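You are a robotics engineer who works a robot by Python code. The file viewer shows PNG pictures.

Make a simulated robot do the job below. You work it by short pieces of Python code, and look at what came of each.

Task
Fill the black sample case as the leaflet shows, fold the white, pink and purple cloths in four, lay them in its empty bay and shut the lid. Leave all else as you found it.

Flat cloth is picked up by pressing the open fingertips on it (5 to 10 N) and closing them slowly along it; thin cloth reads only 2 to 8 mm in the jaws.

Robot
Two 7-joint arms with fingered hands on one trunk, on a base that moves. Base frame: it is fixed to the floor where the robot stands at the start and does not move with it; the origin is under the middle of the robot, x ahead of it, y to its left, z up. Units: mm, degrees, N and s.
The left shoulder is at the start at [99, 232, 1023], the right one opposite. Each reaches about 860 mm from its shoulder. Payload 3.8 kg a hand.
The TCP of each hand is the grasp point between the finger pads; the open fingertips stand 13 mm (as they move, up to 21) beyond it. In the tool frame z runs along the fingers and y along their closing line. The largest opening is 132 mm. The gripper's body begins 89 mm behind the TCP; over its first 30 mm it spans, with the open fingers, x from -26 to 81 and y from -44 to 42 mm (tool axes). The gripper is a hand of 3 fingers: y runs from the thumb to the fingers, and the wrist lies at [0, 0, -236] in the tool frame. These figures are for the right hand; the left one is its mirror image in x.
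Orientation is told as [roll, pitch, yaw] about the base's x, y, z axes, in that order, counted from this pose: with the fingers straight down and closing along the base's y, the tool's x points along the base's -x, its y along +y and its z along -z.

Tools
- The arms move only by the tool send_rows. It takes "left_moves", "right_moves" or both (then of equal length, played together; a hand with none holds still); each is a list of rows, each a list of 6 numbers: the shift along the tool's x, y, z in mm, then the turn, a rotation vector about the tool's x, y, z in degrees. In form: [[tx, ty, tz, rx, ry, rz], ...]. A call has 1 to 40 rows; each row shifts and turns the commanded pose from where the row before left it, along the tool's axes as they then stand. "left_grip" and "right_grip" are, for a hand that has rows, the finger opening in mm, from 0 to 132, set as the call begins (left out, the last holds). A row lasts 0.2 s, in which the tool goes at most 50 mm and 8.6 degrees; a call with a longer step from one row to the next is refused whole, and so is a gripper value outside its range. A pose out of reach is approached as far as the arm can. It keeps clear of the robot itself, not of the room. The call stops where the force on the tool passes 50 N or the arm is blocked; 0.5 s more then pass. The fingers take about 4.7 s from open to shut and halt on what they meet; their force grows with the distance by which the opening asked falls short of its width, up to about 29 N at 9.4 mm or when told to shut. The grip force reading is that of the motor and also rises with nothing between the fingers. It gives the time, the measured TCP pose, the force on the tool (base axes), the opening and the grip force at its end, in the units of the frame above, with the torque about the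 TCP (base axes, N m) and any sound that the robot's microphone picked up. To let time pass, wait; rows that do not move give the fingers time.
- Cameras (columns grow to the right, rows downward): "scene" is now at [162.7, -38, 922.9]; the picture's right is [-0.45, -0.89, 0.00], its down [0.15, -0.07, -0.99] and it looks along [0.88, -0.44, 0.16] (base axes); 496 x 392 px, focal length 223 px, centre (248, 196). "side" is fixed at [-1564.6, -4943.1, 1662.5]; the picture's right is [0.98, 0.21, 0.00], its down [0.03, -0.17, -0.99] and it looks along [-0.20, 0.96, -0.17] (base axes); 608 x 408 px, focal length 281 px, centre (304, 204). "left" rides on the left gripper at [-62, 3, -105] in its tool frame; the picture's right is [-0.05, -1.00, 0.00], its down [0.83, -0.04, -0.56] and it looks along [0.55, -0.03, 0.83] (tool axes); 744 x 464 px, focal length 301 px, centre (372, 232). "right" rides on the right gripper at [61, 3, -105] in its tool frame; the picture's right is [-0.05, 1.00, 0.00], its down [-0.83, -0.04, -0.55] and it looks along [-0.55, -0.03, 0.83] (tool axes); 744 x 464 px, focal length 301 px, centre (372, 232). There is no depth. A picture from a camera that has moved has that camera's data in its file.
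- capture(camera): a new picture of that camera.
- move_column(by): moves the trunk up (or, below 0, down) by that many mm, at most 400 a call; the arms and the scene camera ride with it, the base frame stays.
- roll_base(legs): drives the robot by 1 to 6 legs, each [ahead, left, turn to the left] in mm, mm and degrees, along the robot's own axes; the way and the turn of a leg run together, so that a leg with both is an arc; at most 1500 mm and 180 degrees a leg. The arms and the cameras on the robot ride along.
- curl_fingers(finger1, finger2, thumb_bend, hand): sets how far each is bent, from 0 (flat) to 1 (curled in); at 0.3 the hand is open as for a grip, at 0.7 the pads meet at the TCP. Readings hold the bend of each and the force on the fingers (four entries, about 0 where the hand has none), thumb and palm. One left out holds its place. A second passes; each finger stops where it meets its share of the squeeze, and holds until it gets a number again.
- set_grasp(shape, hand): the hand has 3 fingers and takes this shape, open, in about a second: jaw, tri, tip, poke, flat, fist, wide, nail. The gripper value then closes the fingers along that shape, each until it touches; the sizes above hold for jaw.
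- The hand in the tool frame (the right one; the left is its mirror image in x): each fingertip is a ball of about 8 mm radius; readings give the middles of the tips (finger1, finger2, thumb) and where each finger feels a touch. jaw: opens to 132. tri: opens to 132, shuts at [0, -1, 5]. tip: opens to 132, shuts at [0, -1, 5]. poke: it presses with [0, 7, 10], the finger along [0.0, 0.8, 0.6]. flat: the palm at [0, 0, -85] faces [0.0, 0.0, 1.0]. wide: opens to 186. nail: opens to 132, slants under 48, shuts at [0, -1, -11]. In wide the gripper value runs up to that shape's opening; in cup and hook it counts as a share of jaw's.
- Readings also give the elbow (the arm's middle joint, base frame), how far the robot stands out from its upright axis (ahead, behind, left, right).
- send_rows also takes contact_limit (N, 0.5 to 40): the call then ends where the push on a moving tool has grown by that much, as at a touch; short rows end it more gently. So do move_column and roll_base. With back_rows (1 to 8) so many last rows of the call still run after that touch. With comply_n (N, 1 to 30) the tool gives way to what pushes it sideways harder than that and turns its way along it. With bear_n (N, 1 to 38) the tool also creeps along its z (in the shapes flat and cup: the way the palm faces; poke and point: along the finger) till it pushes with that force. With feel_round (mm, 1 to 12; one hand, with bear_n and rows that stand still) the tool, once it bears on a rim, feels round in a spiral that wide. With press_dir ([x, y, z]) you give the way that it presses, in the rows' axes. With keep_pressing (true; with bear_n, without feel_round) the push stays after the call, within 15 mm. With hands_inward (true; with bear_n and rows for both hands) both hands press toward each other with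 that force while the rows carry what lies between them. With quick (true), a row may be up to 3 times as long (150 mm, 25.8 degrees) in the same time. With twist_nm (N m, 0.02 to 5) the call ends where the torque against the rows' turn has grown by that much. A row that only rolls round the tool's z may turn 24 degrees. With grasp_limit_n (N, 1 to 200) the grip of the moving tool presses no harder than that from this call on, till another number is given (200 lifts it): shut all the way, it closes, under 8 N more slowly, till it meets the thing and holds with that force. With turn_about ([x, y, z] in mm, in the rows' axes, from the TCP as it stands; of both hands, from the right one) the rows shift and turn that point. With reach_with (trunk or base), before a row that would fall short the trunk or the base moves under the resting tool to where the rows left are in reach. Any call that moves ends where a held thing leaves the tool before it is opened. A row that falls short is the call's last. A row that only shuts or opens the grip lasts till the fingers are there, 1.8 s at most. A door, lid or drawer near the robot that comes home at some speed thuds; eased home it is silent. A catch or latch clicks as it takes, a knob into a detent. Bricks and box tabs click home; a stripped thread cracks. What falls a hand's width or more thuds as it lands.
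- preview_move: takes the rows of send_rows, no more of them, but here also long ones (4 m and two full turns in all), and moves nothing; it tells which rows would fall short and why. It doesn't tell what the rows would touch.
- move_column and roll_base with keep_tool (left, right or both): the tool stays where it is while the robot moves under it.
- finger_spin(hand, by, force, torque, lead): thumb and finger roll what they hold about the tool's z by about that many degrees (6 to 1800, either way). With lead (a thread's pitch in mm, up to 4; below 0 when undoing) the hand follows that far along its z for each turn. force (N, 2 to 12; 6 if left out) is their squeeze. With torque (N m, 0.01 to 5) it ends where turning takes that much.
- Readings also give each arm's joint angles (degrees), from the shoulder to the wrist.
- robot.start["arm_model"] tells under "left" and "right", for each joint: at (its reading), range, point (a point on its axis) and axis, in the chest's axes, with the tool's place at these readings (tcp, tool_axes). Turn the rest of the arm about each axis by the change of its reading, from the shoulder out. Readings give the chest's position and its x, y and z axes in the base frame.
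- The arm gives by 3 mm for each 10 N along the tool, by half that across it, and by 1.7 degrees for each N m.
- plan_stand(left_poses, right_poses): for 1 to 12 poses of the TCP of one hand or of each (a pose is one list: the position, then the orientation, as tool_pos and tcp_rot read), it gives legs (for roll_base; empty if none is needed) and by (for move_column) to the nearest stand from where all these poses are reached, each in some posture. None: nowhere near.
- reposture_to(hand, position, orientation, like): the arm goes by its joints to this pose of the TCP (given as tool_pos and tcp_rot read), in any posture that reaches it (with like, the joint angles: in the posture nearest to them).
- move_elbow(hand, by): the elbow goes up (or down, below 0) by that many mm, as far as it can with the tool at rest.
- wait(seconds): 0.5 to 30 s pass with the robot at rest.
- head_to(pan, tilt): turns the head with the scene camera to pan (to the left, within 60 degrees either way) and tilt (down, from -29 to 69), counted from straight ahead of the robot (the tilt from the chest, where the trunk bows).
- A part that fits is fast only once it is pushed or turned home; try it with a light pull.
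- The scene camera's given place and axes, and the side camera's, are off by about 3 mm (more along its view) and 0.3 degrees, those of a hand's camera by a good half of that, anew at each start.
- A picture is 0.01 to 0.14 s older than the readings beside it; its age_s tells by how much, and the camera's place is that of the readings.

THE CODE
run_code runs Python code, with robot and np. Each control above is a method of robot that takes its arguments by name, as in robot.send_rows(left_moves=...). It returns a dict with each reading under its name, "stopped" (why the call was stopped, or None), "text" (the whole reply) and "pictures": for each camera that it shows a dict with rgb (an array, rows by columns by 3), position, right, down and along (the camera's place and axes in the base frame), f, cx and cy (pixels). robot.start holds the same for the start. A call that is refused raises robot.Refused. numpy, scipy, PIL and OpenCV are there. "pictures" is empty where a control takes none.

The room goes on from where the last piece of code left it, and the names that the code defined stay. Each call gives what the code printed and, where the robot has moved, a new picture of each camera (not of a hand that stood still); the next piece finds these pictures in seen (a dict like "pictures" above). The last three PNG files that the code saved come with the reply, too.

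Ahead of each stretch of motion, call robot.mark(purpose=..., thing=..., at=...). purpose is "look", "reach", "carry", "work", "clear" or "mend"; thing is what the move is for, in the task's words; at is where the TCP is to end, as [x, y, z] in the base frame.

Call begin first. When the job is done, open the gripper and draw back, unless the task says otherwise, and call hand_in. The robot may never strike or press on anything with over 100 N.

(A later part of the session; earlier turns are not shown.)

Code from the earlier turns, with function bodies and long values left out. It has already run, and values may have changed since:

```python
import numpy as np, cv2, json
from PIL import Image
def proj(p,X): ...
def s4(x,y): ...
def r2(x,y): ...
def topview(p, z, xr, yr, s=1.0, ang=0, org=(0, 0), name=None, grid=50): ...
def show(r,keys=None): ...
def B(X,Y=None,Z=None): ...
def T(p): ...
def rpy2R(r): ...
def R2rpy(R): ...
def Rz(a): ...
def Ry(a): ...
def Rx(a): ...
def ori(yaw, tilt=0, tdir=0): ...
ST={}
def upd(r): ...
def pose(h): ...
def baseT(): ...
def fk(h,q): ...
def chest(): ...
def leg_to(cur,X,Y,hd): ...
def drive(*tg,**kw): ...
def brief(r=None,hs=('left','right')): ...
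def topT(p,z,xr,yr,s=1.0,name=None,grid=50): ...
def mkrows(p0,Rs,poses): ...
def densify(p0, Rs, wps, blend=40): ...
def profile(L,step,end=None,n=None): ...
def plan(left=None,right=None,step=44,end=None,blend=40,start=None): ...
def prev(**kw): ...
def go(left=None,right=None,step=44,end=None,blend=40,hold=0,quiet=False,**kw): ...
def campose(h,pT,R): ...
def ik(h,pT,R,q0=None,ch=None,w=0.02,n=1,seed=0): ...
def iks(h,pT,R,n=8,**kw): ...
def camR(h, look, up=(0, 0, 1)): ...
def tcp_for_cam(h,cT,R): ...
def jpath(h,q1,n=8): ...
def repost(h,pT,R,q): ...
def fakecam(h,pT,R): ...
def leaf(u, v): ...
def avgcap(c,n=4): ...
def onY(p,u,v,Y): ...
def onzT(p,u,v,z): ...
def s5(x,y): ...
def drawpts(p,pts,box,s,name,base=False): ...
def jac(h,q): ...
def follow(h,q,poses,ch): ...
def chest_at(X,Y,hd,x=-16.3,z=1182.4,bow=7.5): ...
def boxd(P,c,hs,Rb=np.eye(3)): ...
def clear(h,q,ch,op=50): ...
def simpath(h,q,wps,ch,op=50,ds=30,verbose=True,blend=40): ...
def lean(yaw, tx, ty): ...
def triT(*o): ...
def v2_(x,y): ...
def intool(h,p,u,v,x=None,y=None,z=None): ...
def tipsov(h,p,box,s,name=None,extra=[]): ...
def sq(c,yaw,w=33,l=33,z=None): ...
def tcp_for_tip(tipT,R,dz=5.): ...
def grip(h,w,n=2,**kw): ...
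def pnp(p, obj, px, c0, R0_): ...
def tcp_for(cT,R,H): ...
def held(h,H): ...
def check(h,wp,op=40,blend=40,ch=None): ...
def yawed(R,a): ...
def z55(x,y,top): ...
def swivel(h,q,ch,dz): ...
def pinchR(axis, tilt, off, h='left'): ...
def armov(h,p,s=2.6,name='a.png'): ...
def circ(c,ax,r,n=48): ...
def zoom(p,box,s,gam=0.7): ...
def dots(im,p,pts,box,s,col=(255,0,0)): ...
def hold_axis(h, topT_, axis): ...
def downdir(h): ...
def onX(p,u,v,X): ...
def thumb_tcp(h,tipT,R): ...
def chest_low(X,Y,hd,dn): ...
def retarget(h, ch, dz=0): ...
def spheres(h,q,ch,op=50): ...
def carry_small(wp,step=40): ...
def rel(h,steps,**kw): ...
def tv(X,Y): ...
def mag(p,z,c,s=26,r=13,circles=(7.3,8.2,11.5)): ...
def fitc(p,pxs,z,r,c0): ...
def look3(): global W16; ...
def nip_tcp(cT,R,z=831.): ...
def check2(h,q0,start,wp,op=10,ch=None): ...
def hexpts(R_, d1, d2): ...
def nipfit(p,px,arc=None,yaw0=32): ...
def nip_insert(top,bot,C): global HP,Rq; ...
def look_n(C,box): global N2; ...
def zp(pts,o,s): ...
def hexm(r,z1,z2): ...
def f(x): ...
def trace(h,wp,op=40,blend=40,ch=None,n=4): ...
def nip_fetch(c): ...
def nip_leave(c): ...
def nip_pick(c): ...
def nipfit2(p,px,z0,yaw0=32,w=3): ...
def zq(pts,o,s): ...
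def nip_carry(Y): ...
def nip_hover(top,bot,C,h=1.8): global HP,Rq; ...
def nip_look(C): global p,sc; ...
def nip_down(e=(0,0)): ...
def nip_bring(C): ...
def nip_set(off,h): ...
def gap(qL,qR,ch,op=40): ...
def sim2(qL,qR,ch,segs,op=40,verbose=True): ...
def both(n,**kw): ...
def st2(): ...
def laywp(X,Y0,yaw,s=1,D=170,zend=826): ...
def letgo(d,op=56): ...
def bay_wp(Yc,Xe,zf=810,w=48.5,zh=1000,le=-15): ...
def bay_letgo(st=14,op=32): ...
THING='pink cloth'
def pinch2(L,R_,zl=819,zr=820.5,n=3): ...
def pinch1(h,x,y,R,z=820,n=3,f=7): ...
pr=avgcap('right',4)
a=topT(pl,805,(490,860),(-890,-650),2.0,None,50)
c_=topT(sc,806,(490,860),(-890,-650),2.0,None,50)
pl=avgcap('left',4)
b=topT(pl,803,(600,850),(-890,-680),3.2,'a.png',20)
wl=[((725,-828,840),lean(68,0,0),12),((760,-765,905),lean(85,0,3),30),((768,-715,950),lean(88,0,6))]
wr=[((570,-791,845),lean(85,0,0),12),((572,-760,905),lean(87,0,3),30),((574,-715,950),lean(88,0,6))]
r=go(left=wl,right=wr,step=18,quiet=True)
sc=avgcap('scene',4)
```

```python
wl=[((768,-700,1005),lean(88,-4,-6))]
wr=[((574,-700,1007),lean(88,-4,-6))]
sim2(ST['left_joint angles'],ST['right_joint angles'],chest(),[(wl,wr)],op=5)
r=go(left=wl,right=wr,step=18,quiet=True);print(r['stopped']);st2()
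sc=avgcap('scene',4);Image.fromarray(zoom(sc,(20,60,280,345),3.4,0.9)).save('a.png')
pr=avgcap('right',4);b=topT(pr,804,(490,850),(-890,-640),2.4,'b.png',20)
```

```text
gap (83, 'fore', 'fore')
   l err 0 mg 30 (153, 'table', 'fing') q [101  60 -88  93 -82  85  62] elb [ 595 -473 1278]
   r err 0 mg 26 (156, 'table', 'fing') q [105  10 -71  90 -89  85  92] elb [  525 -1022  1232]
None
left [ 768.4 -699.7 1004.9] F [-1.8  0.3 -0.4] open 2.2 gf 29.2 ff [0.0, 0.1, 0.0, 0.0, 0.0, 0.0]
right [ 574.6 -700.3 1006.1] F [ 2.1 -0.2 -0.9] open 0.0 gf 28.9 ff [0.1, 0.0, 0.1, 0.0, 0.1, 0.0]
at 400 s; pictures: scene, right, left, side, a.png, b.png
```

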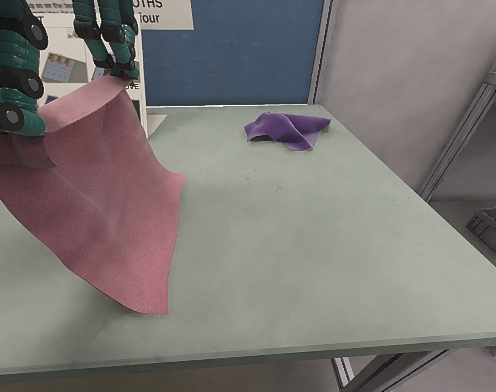

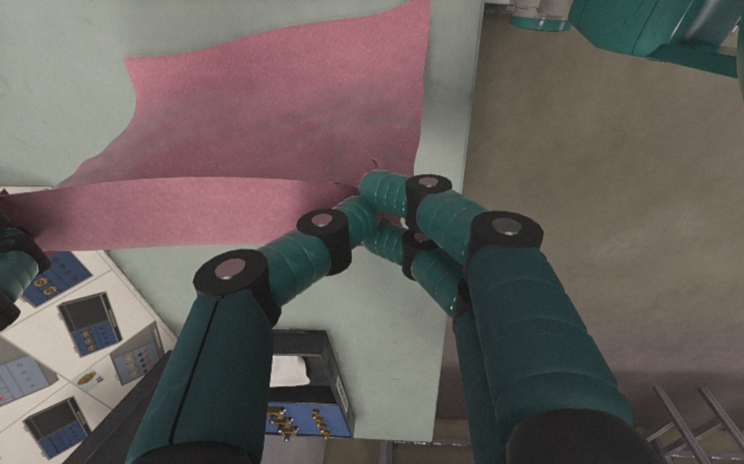

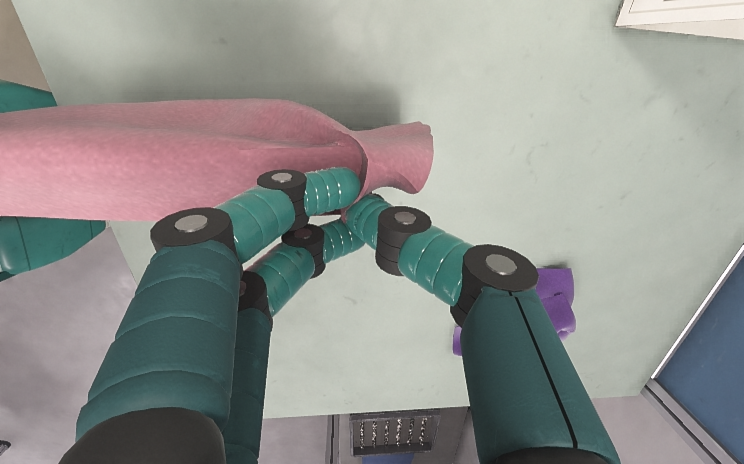

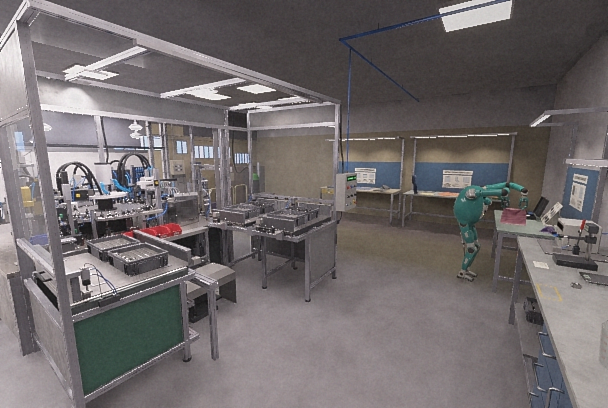

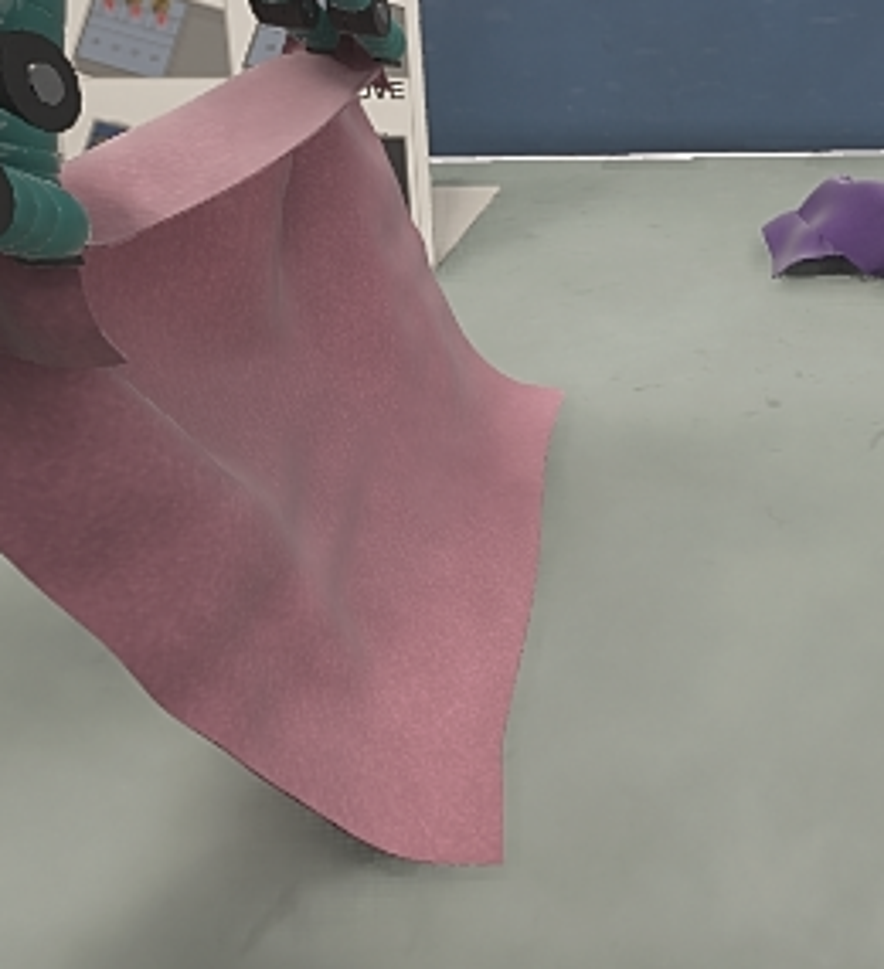

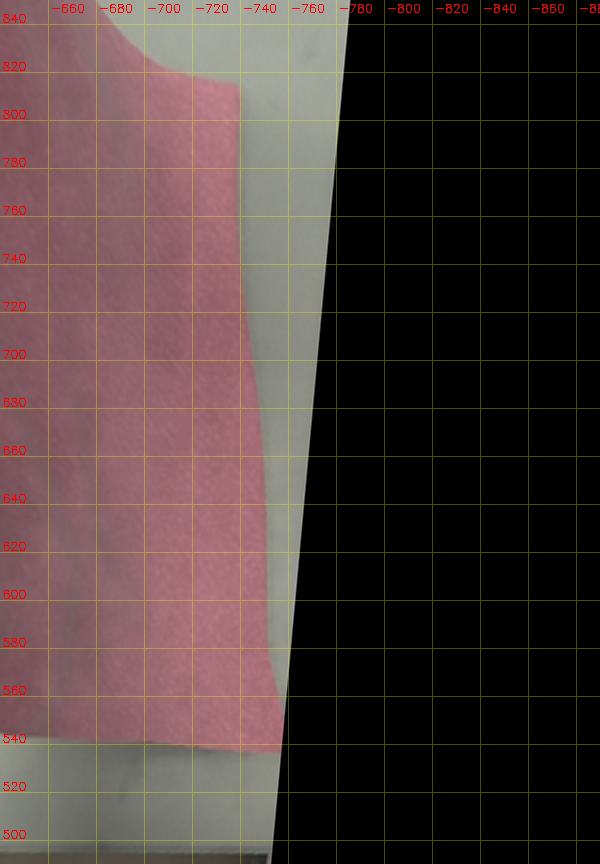

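```python
wl=[((770,-655,940),lean(92,0,-4),30),((772,-685,878),lean(93,0,-4),30),((773,-728,828),lean(94,0,-3))]
wr=[((578,-668,942),lean(92,0,-4),30),((580,-702,880),lean(93,0,-4),30),((582,-747,829),lean(94,0,-3))]
sim2(ST['left_joint angles'],ST['right_joint angles'],chest(),[(wl,wr)],op=5)
robot.mark(purpose="mend",thing=THING,at=list(B(np.array(wl[-1][0]))))
r=go(left=wl,right=wr,step=16,quiet=True);print(r['stopped']);st2()
sc=avgcap('scene',4);pl=avgcap('left',4);pr=avgcap('right',4)
a=topT(pl,805,(490,860),(-810,-570),2.0,None,50);b=topT(pr,805,(490,860),(-810,-570),2.0,None,50);c_=topT(sc,806,(490,860),(-810,-570),2.0,None,50)
Image.fromarray(np.hstack([a,b,c_])).save('a.png')
```

```text
gap (83, 'fore', 'fore')
   l err 0 mg 33 (14, 'table', 'fing') q [ 86  47 -94  80 -88  69  66] elb [ 617 -514 1182]
   r err 0 mg 24 (15, 'table', 'fing') q [ 89   9 -86  85 -99  74  79] elb [  521 -1043  1136]
None
left [ 773.3 -727.8  827.8] F [-1.4  0.3  0.1] open 2.2 gf 28.7 ff [0.0, 0.0, 0.1, 0.0, 0.0, 0.1]
right [ 581.6 -746.3  829.9] F [ 1.6 -0.2 -0.8] open 0.0 gf 28.8 ff [0.0, 0.1, 0.0, 0.0, 0.0, 0.1]
at 404 s; pictures: scene, right, left, side, a.png
```

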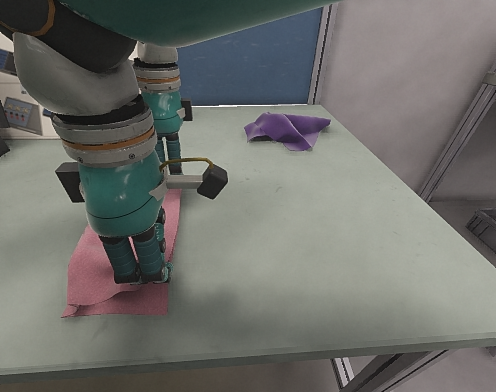

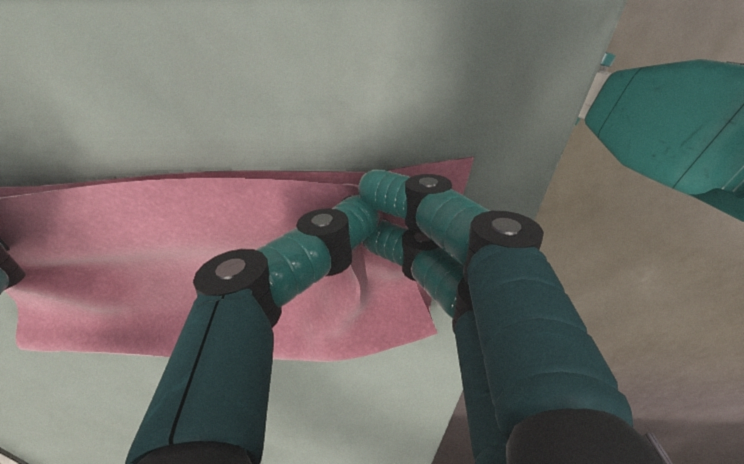

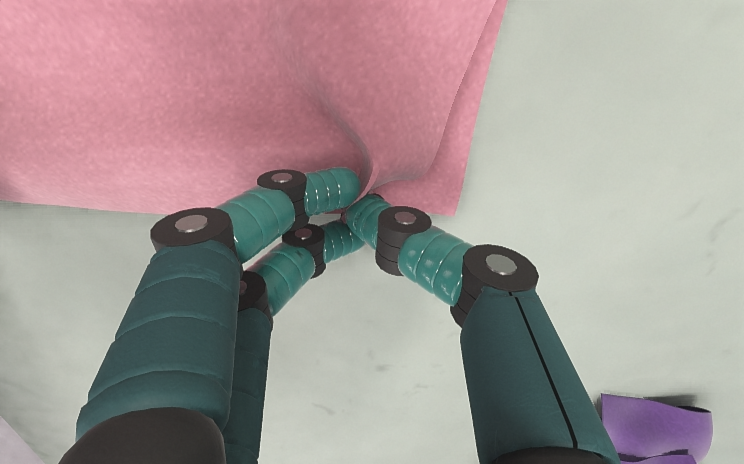

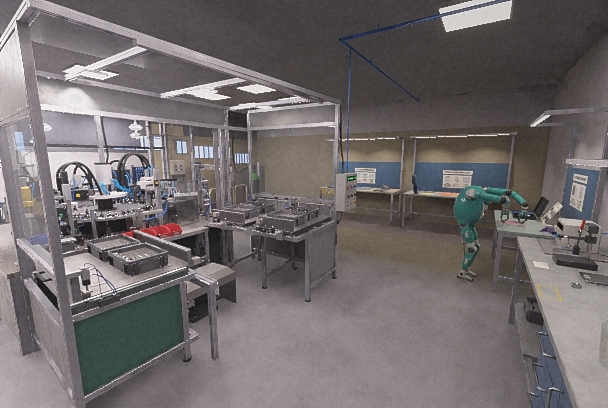

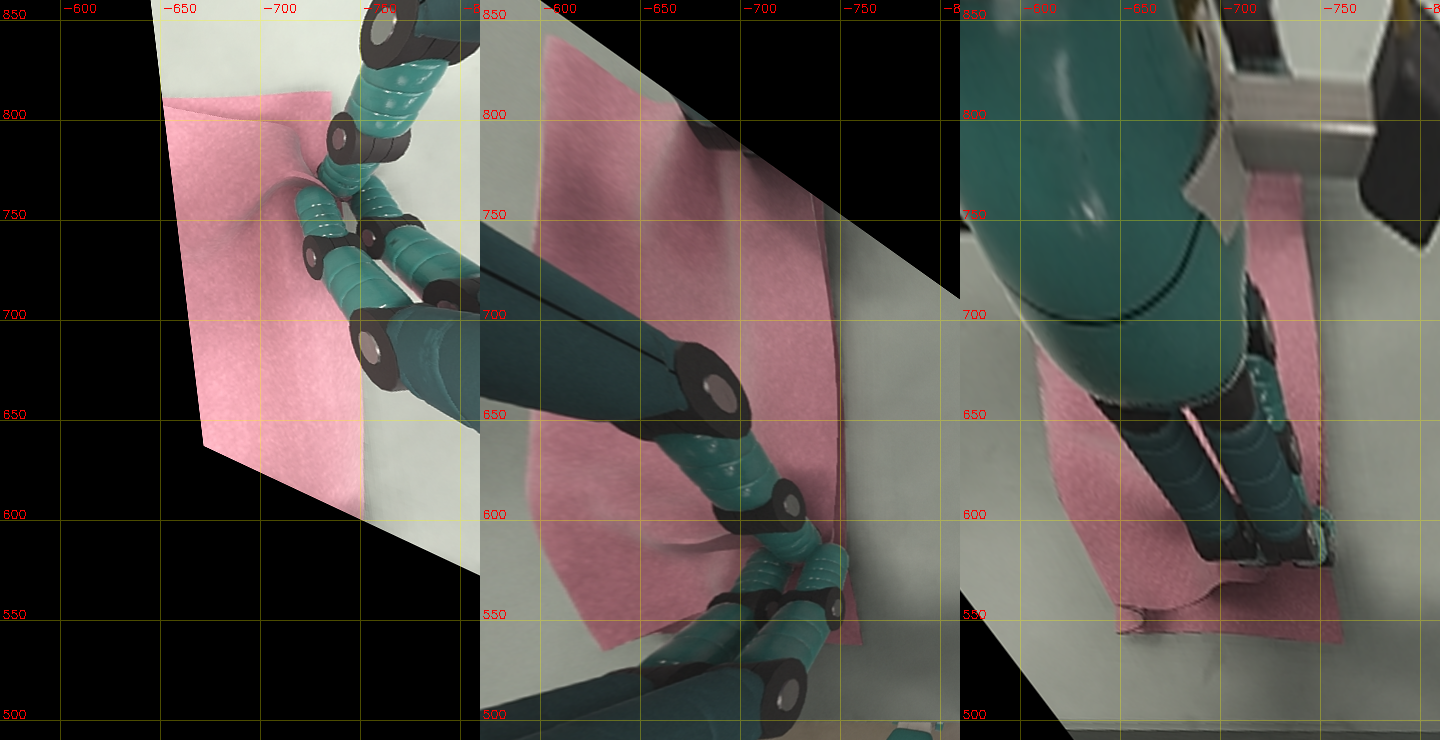

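```python
m={}
for h,d in(('left',np.array([1.,0,0])),('right',np.array([-1.,0,0]))):
    R=pose(h)[1];steps=[d*1+(0,0,-3),d*3+(0,0,-1),d*5+(0,0,0),d*6+(0,0,1),d*6+(0,0,3),d*5+(0,0,8),d*3+(0,0,16),d*1+(0,0,20)]
    m[h+'_moves']=[[float(x) for x in R.T@B(s_)]+[0.,0.,0.] for s_ in steps]
robot.mark(purpose="clear",thing=THING,at=list(B(np.array([803,-728,872.]))))
r=upd(robot.send_rows(left_grip=44,right_grip=44,**m));print(r['stopped']);st2()
sc=avgcap('scene',4);pl=avgcap('left',4);pr=avgcap('right',4)
a=topT(pl,805,(490,860),(-810,-570),2.0,None,50);b=topT(pr,805,(490,860),(-810,-570),2.0,None,50);c_=topT(sc,806,(490,860),(-810,-570),2.0,None,50)
Image.fromarray(np.hstack([a,b,c_])).save('a.png')
Image.fromarray(zoom(sc,(45,240,195,330),8,0.9)).save('b.png')
```

```text
None
left [ 803.6 -727.6  871.4] F [-0.4  0.4 -0.7] open 45.0 gf 0.0 ff [0.0, 0.0, 0.0, 0.0, 0.1, 0.0]
right [ 551.4 -746.4  873.7] F [ 0.3 -0.5 -1.3] open 45.0 gf 0.0 ff [0.0, 0.0, 0.0, 0.1, 0.0, 0.1]
at 406 s; pictures: scene, right, left, side, a.png, b.png
```

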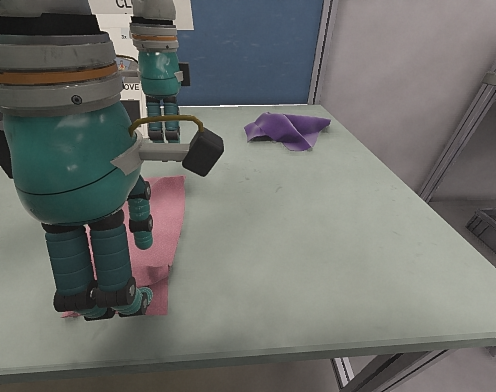

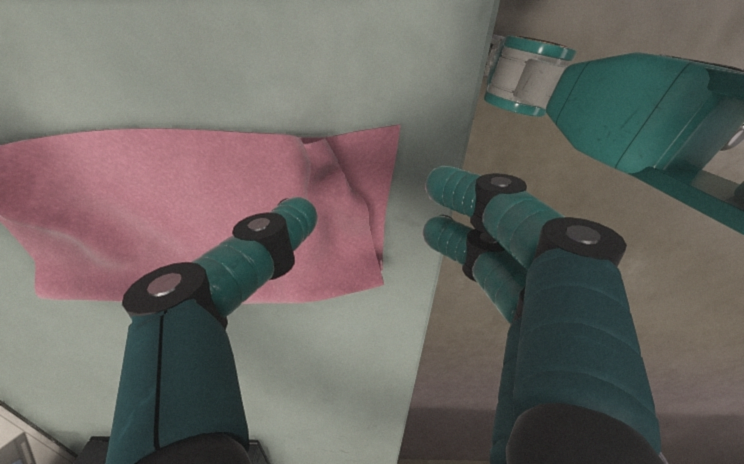

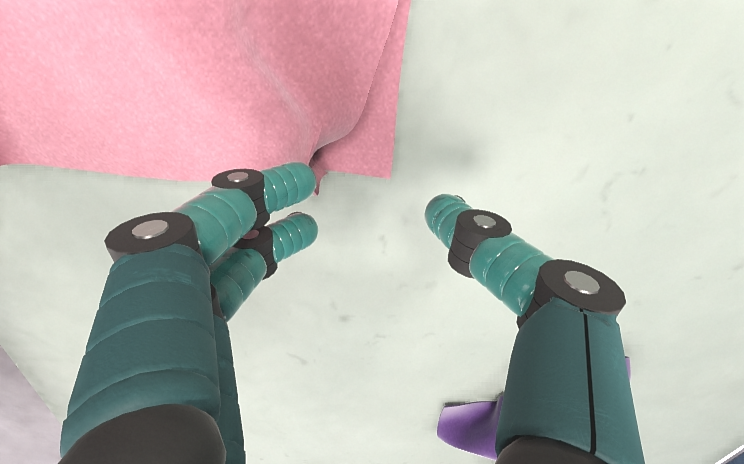

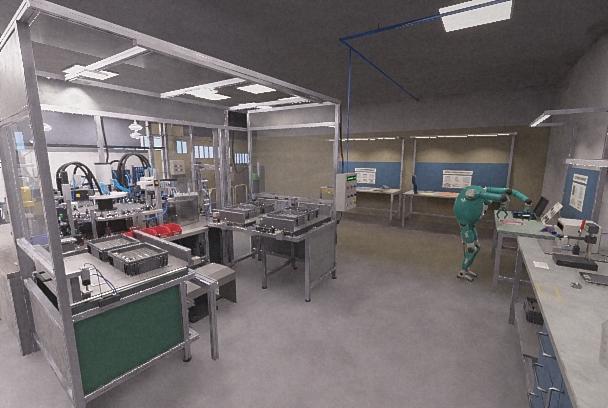

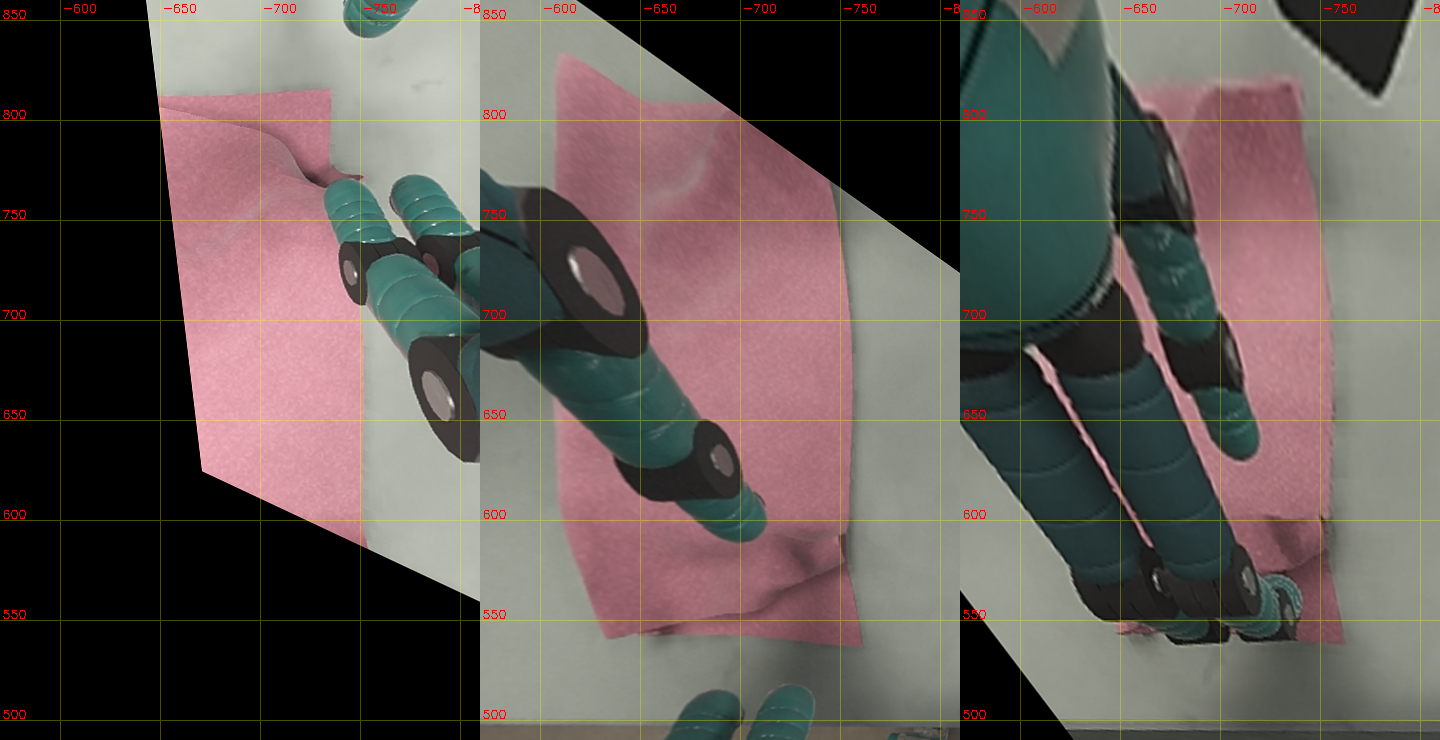

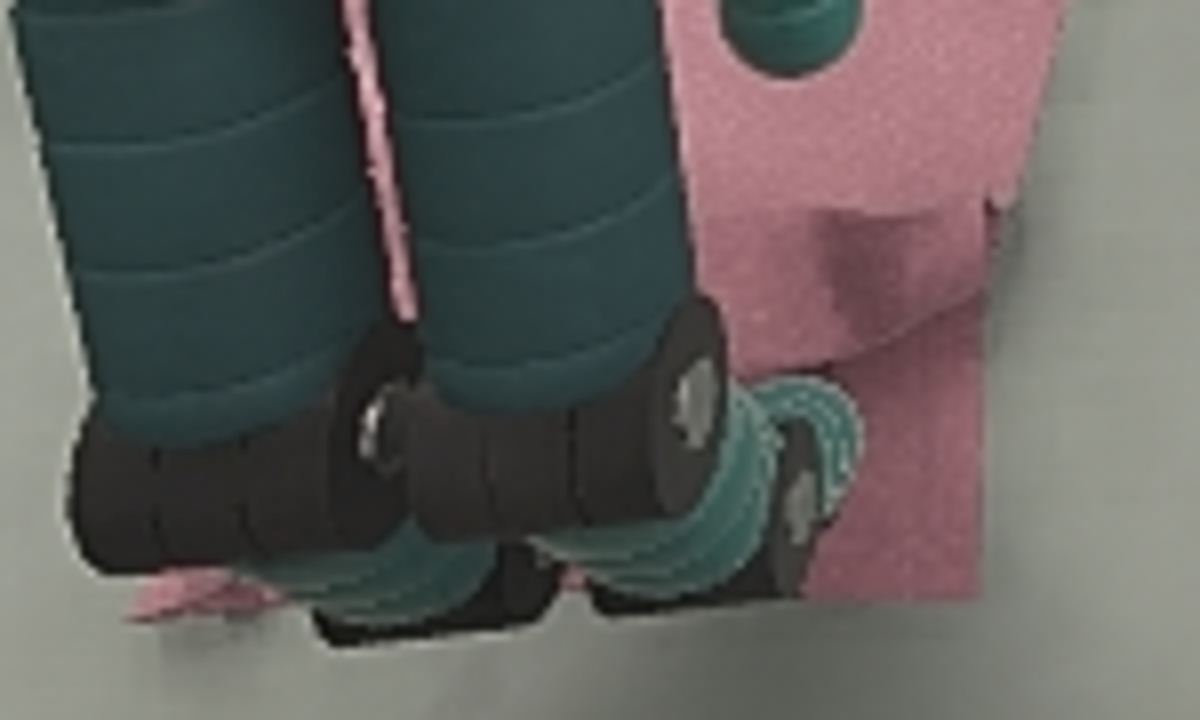

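```python
wl=[((765,-706,862),lean(90,0,0),12),((749,-704,836),lean(90,0,0),8),((749,-704,821),lean(90,0,0))]
wr=[((590,-722,864),lean(90,0,0),12),((608,-716,838),lean(90,0,0),8),((608,-716,823),lean(90,0,0))]
sim2(ST['left_joint angles'],ST['right_joint angles'],chest(),[(wl,wr)],op=60)
robot.mark(purpose="mend",thing=THING,at=list(B(np.array(wl[-1][0]))))
m=plan(wl,wr,step=14);print(robot.preview_move(**m)['text'][:100])
```

```text
gap (12, 'fing', 'fing')
   l err 0 mg 43 (8, 'table', 'fing') q [ 83  54 -93  89 -90  65  64] elb [ 604 -474 1183]
   r err 0 mg 22 (10, 'table', 'fing') q [ 91  -1 -86  69 -96  76  77] elb [ 514 -990 1134]
every row is in reach
left fingertips at the last pose, as now bent (base frame): [[419.0, -905.0, 8
at 406 s; pictures: scene, side
```

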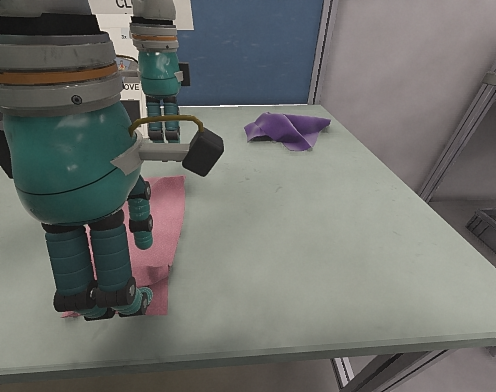

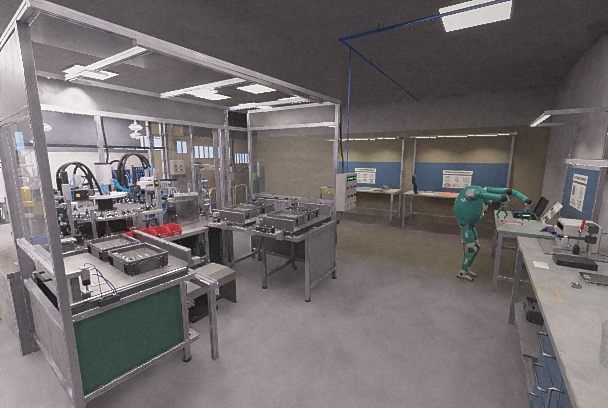

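```python
wl=[((768,-708,862),lean(90,0,0),12),((755,-704,840),lean(90,0,0),8),((755,-704,822),lean(90,0,0))]
wr=[((588,-724,864),lean(90,0,0),12),((602,-718,842),lean(90,0,0),8),((602,-718,824),lean(90,0,0))]
r=go(left=wl,right=wr,step=14,left_grip=48,right_grip=48,quiet=True);print(r['stopped']);st2()
pl=avgcap('left',4);pr=avgcap('right',4)
Image.fromarray(np.hstack([zoom(pl,(220,60,540,280),2.4,1.2),zoom(pr,(220,100,540,320),2.4,0.8)])).save('a.png')
```

```text
None
left [ 754.5 -704.2  822.1] F [-0.7  0.5  0. ] open 48.4 gf 0.1 ff [0.0, 0.1, 0.0, 0.1, 0.0, 0.1]
right [ 601.9 -718.5  823.9] F [ 0.4 -0.7 -0.7] open 48.0 gf 0.1 ff [0.0, 0.1, 0.0, 0.0, 0.1, 0.0]
at 408 s; pictures: scene, right, left, side, a.png
```

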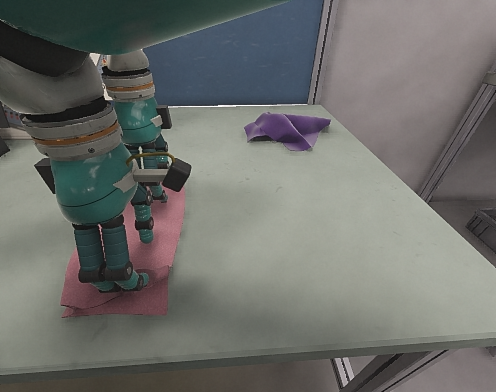

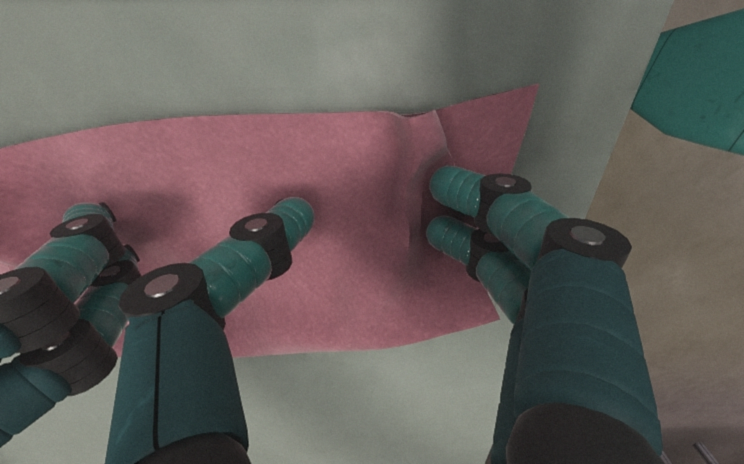

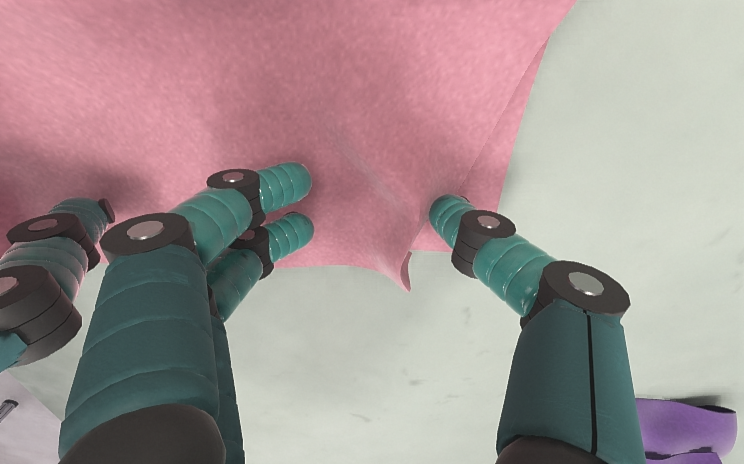

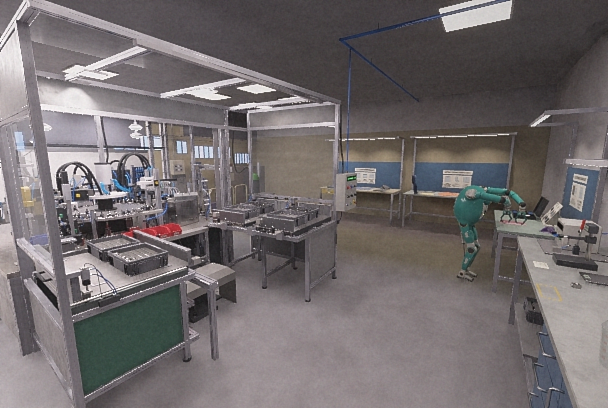

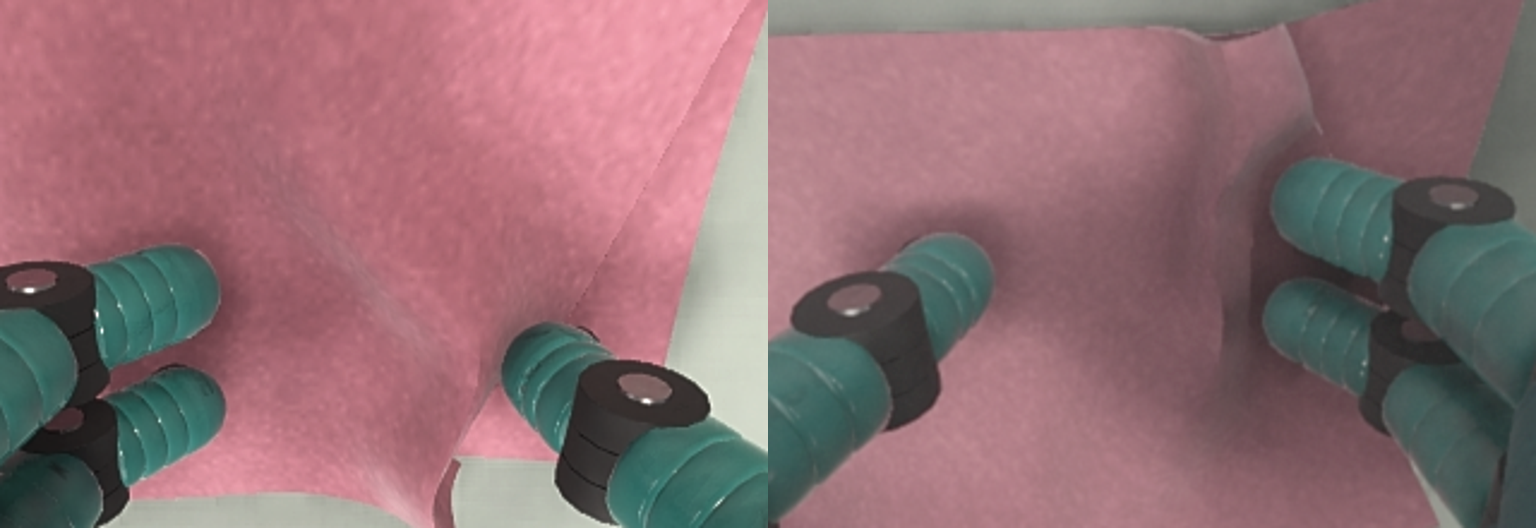

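```python
r=go(left=[((753.5,-703,817),lean(90,0,0))],right=[((602.5,-717,818.5),lean(90,0,0))],step=14,quiet=True)
r=both(2,bear_n=4);st2()
m={}
for h,d in(('left',np.array([1.,0,0])),('right',np.array([-1.,0,0]))):
    R=pose(h)[1];steps=[d*2.7]*6+[d*0]
    m[h+'_moves']=[[float(x) for x in R.T@B(s_)]+[0.,0.,0.] for s_ in steps]
r=upd(robot.send_rows(left_grip=80,right_grip=80,bear_n=4,**m));print(r['stopped']);st2()
pl=avgcap('left',4);pr=avgcap('right',4)
Image.fromarray(np.hstack([zoom(pl,(220,60,560,300),2.2,1.2),zoom(pr,(240,60,580,300),2.2,0.8)])).save('a.png')
```

```text
left [ 753.  -703.   814.6] F [-0.1  1.3  3.5] open 48.4 gf 0.1 ff [0.0, 0.1, 0.0, 0.1, 0.0, 0.0]
right [ 602.1 -716.6  817. ] F [ 0.6 -0.6  4.3] open 48.0 gf 0.0 ff [0.0, 0.0, 0.1, 0.1, 0.0, 0.0]
None
left [ 768.4 -703.5  813.9] F [-2.1  0.6  6.7] open 80.3 gf 0.1 ff [0.0, 0.0, 0.1, 0.0, 0.0, 0.1]
right [ 587.  -717.2  816.6] F [ 1.5 -0.6  1.4] open 78.4 gf 0.0 ff [0.1, 0.0, 0.1, 0.0, 0.0, 0.0]
at 412 s; pictures: scene, right, left, side, a.png
```

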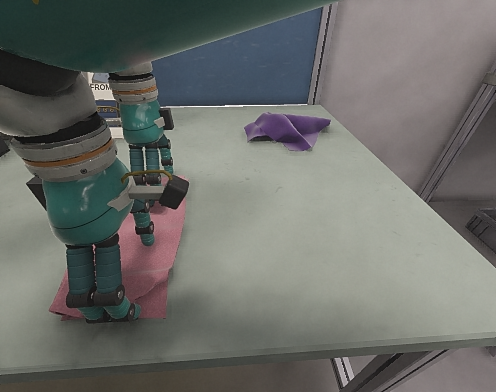

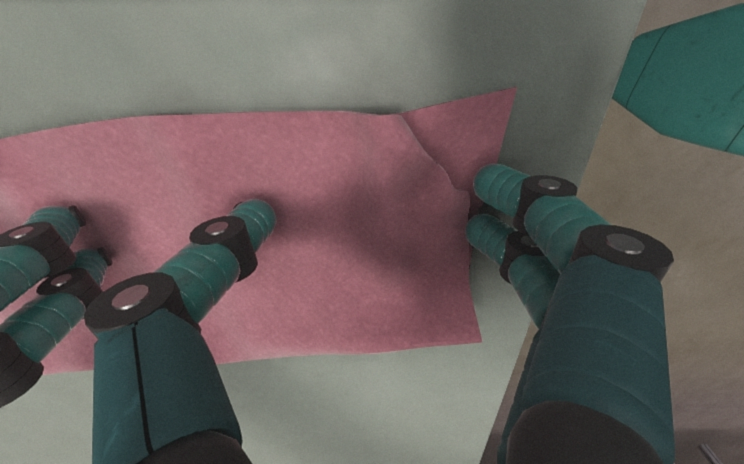

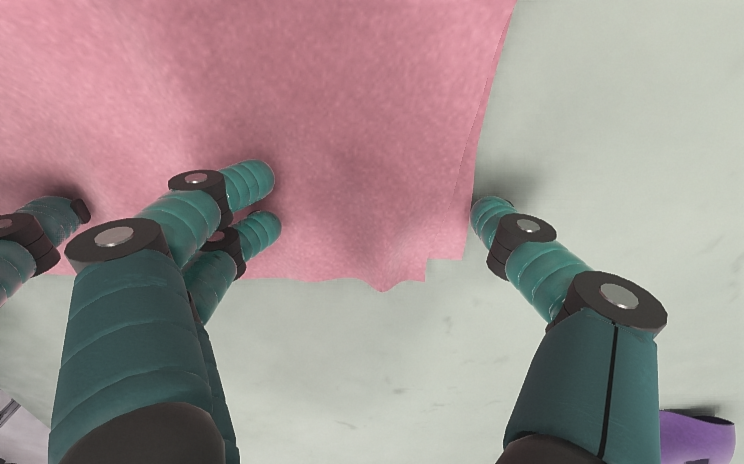

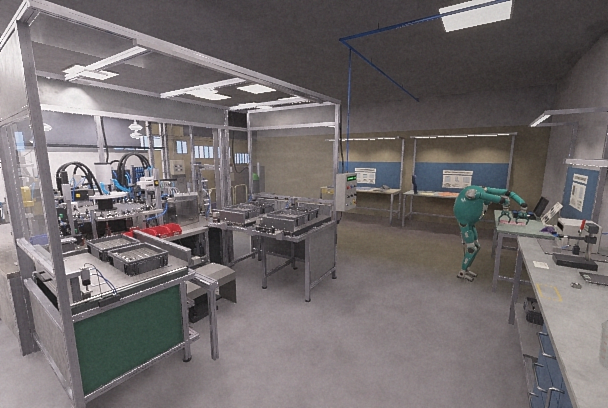

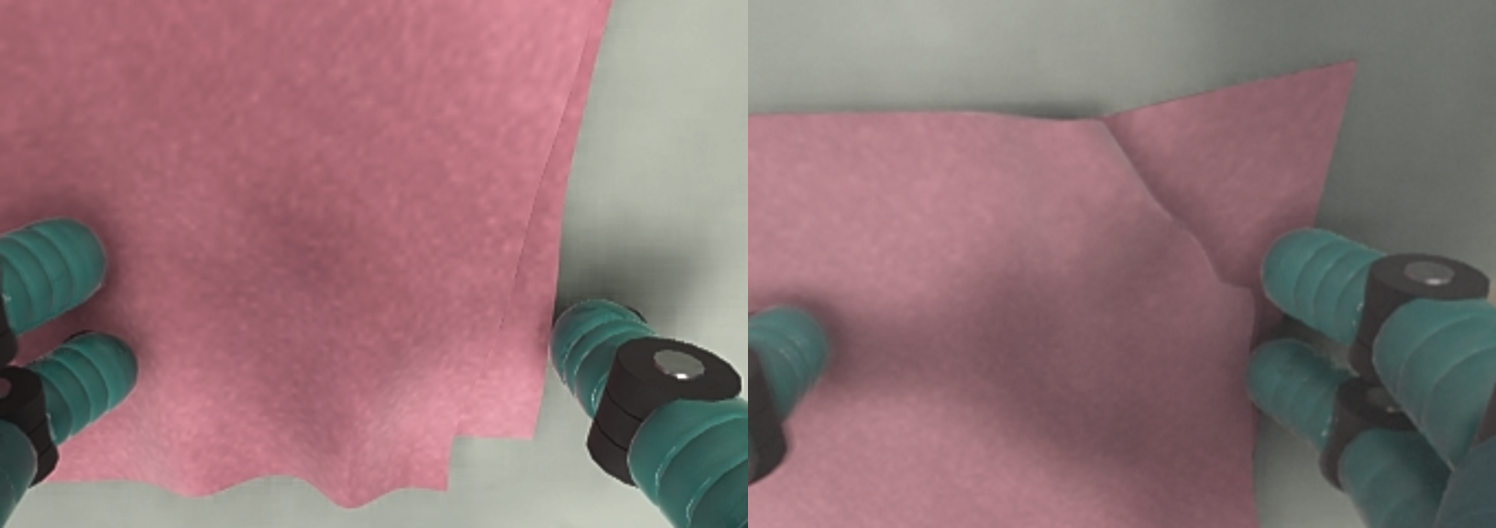

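```python
wl=[((768,-703,850),lean(90,0,0),15),((720,-640,880),lean(90,0,3))]
wr=[((587,-717,850),lean(90,0,0),15),((600,-775,885),lean(90,0,0))]
sim2(ST['left_joint angles'],ST['right_joint angles'],chest(),[(wl,wr)],op=60)
robot.mark(purpose="clear",thing=THING,at=list(B(np.array(wr[-1][0]))))
r=go(left=wl,right=wr,step=30,left_grip=50,right_grip=50,quiet=True);print(r['stopped']);st2()
sc=avgcap('scene',6);pl=avgcap('left',4);pr=avgcap('right',4)
a=topT(pl,805,(490,860),(-810,-570),2.0,None,50);b=topT(pr,805,(490,860),(-810,-570),2.0,None,50);c_=topT(sc,806,(490,860),(-810,-570),2.0,None,50)
Image.fromarray(np.hstack([a,b,c_])).save('a.png')
Image.fromarray(zoom(sc,(40,240,190,330),8,0.9)).save('b.png')
Image.fromarray(zoom(pr,(330,160,530,330),5,0.9)).save('c.png')
```

```text
gap (46, 'fing', 'fing')
   l err 0 mg 40 (25, 'table', 'fing') q [ 84  71 -90 104 -87  66  61] elb [ 562 -398 1224]
   r err 0 mg 24 (24, 'table', 'fing') q [ 94  13 -83  87 -93  80  81] elb [  524 -1060  1174]
None
left [ 719.7 -639.8  877.9] F [-0.1  0.4 -0.6] open 50.8 gf 0.1 ff [0.0, 0.0, 0.0, 0.0, 0.1, 0.0]
right [ 598.8 -773.9  883.4] F [ 0.3 -0.5 -0.7] open 81.8 gf 0.1 ff [0.1, 0.0, 0.1, 0.0, 0.0, 0.0]
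at 416 s; pictures: scene, right, left, side, a.png, b.png, c.png
```

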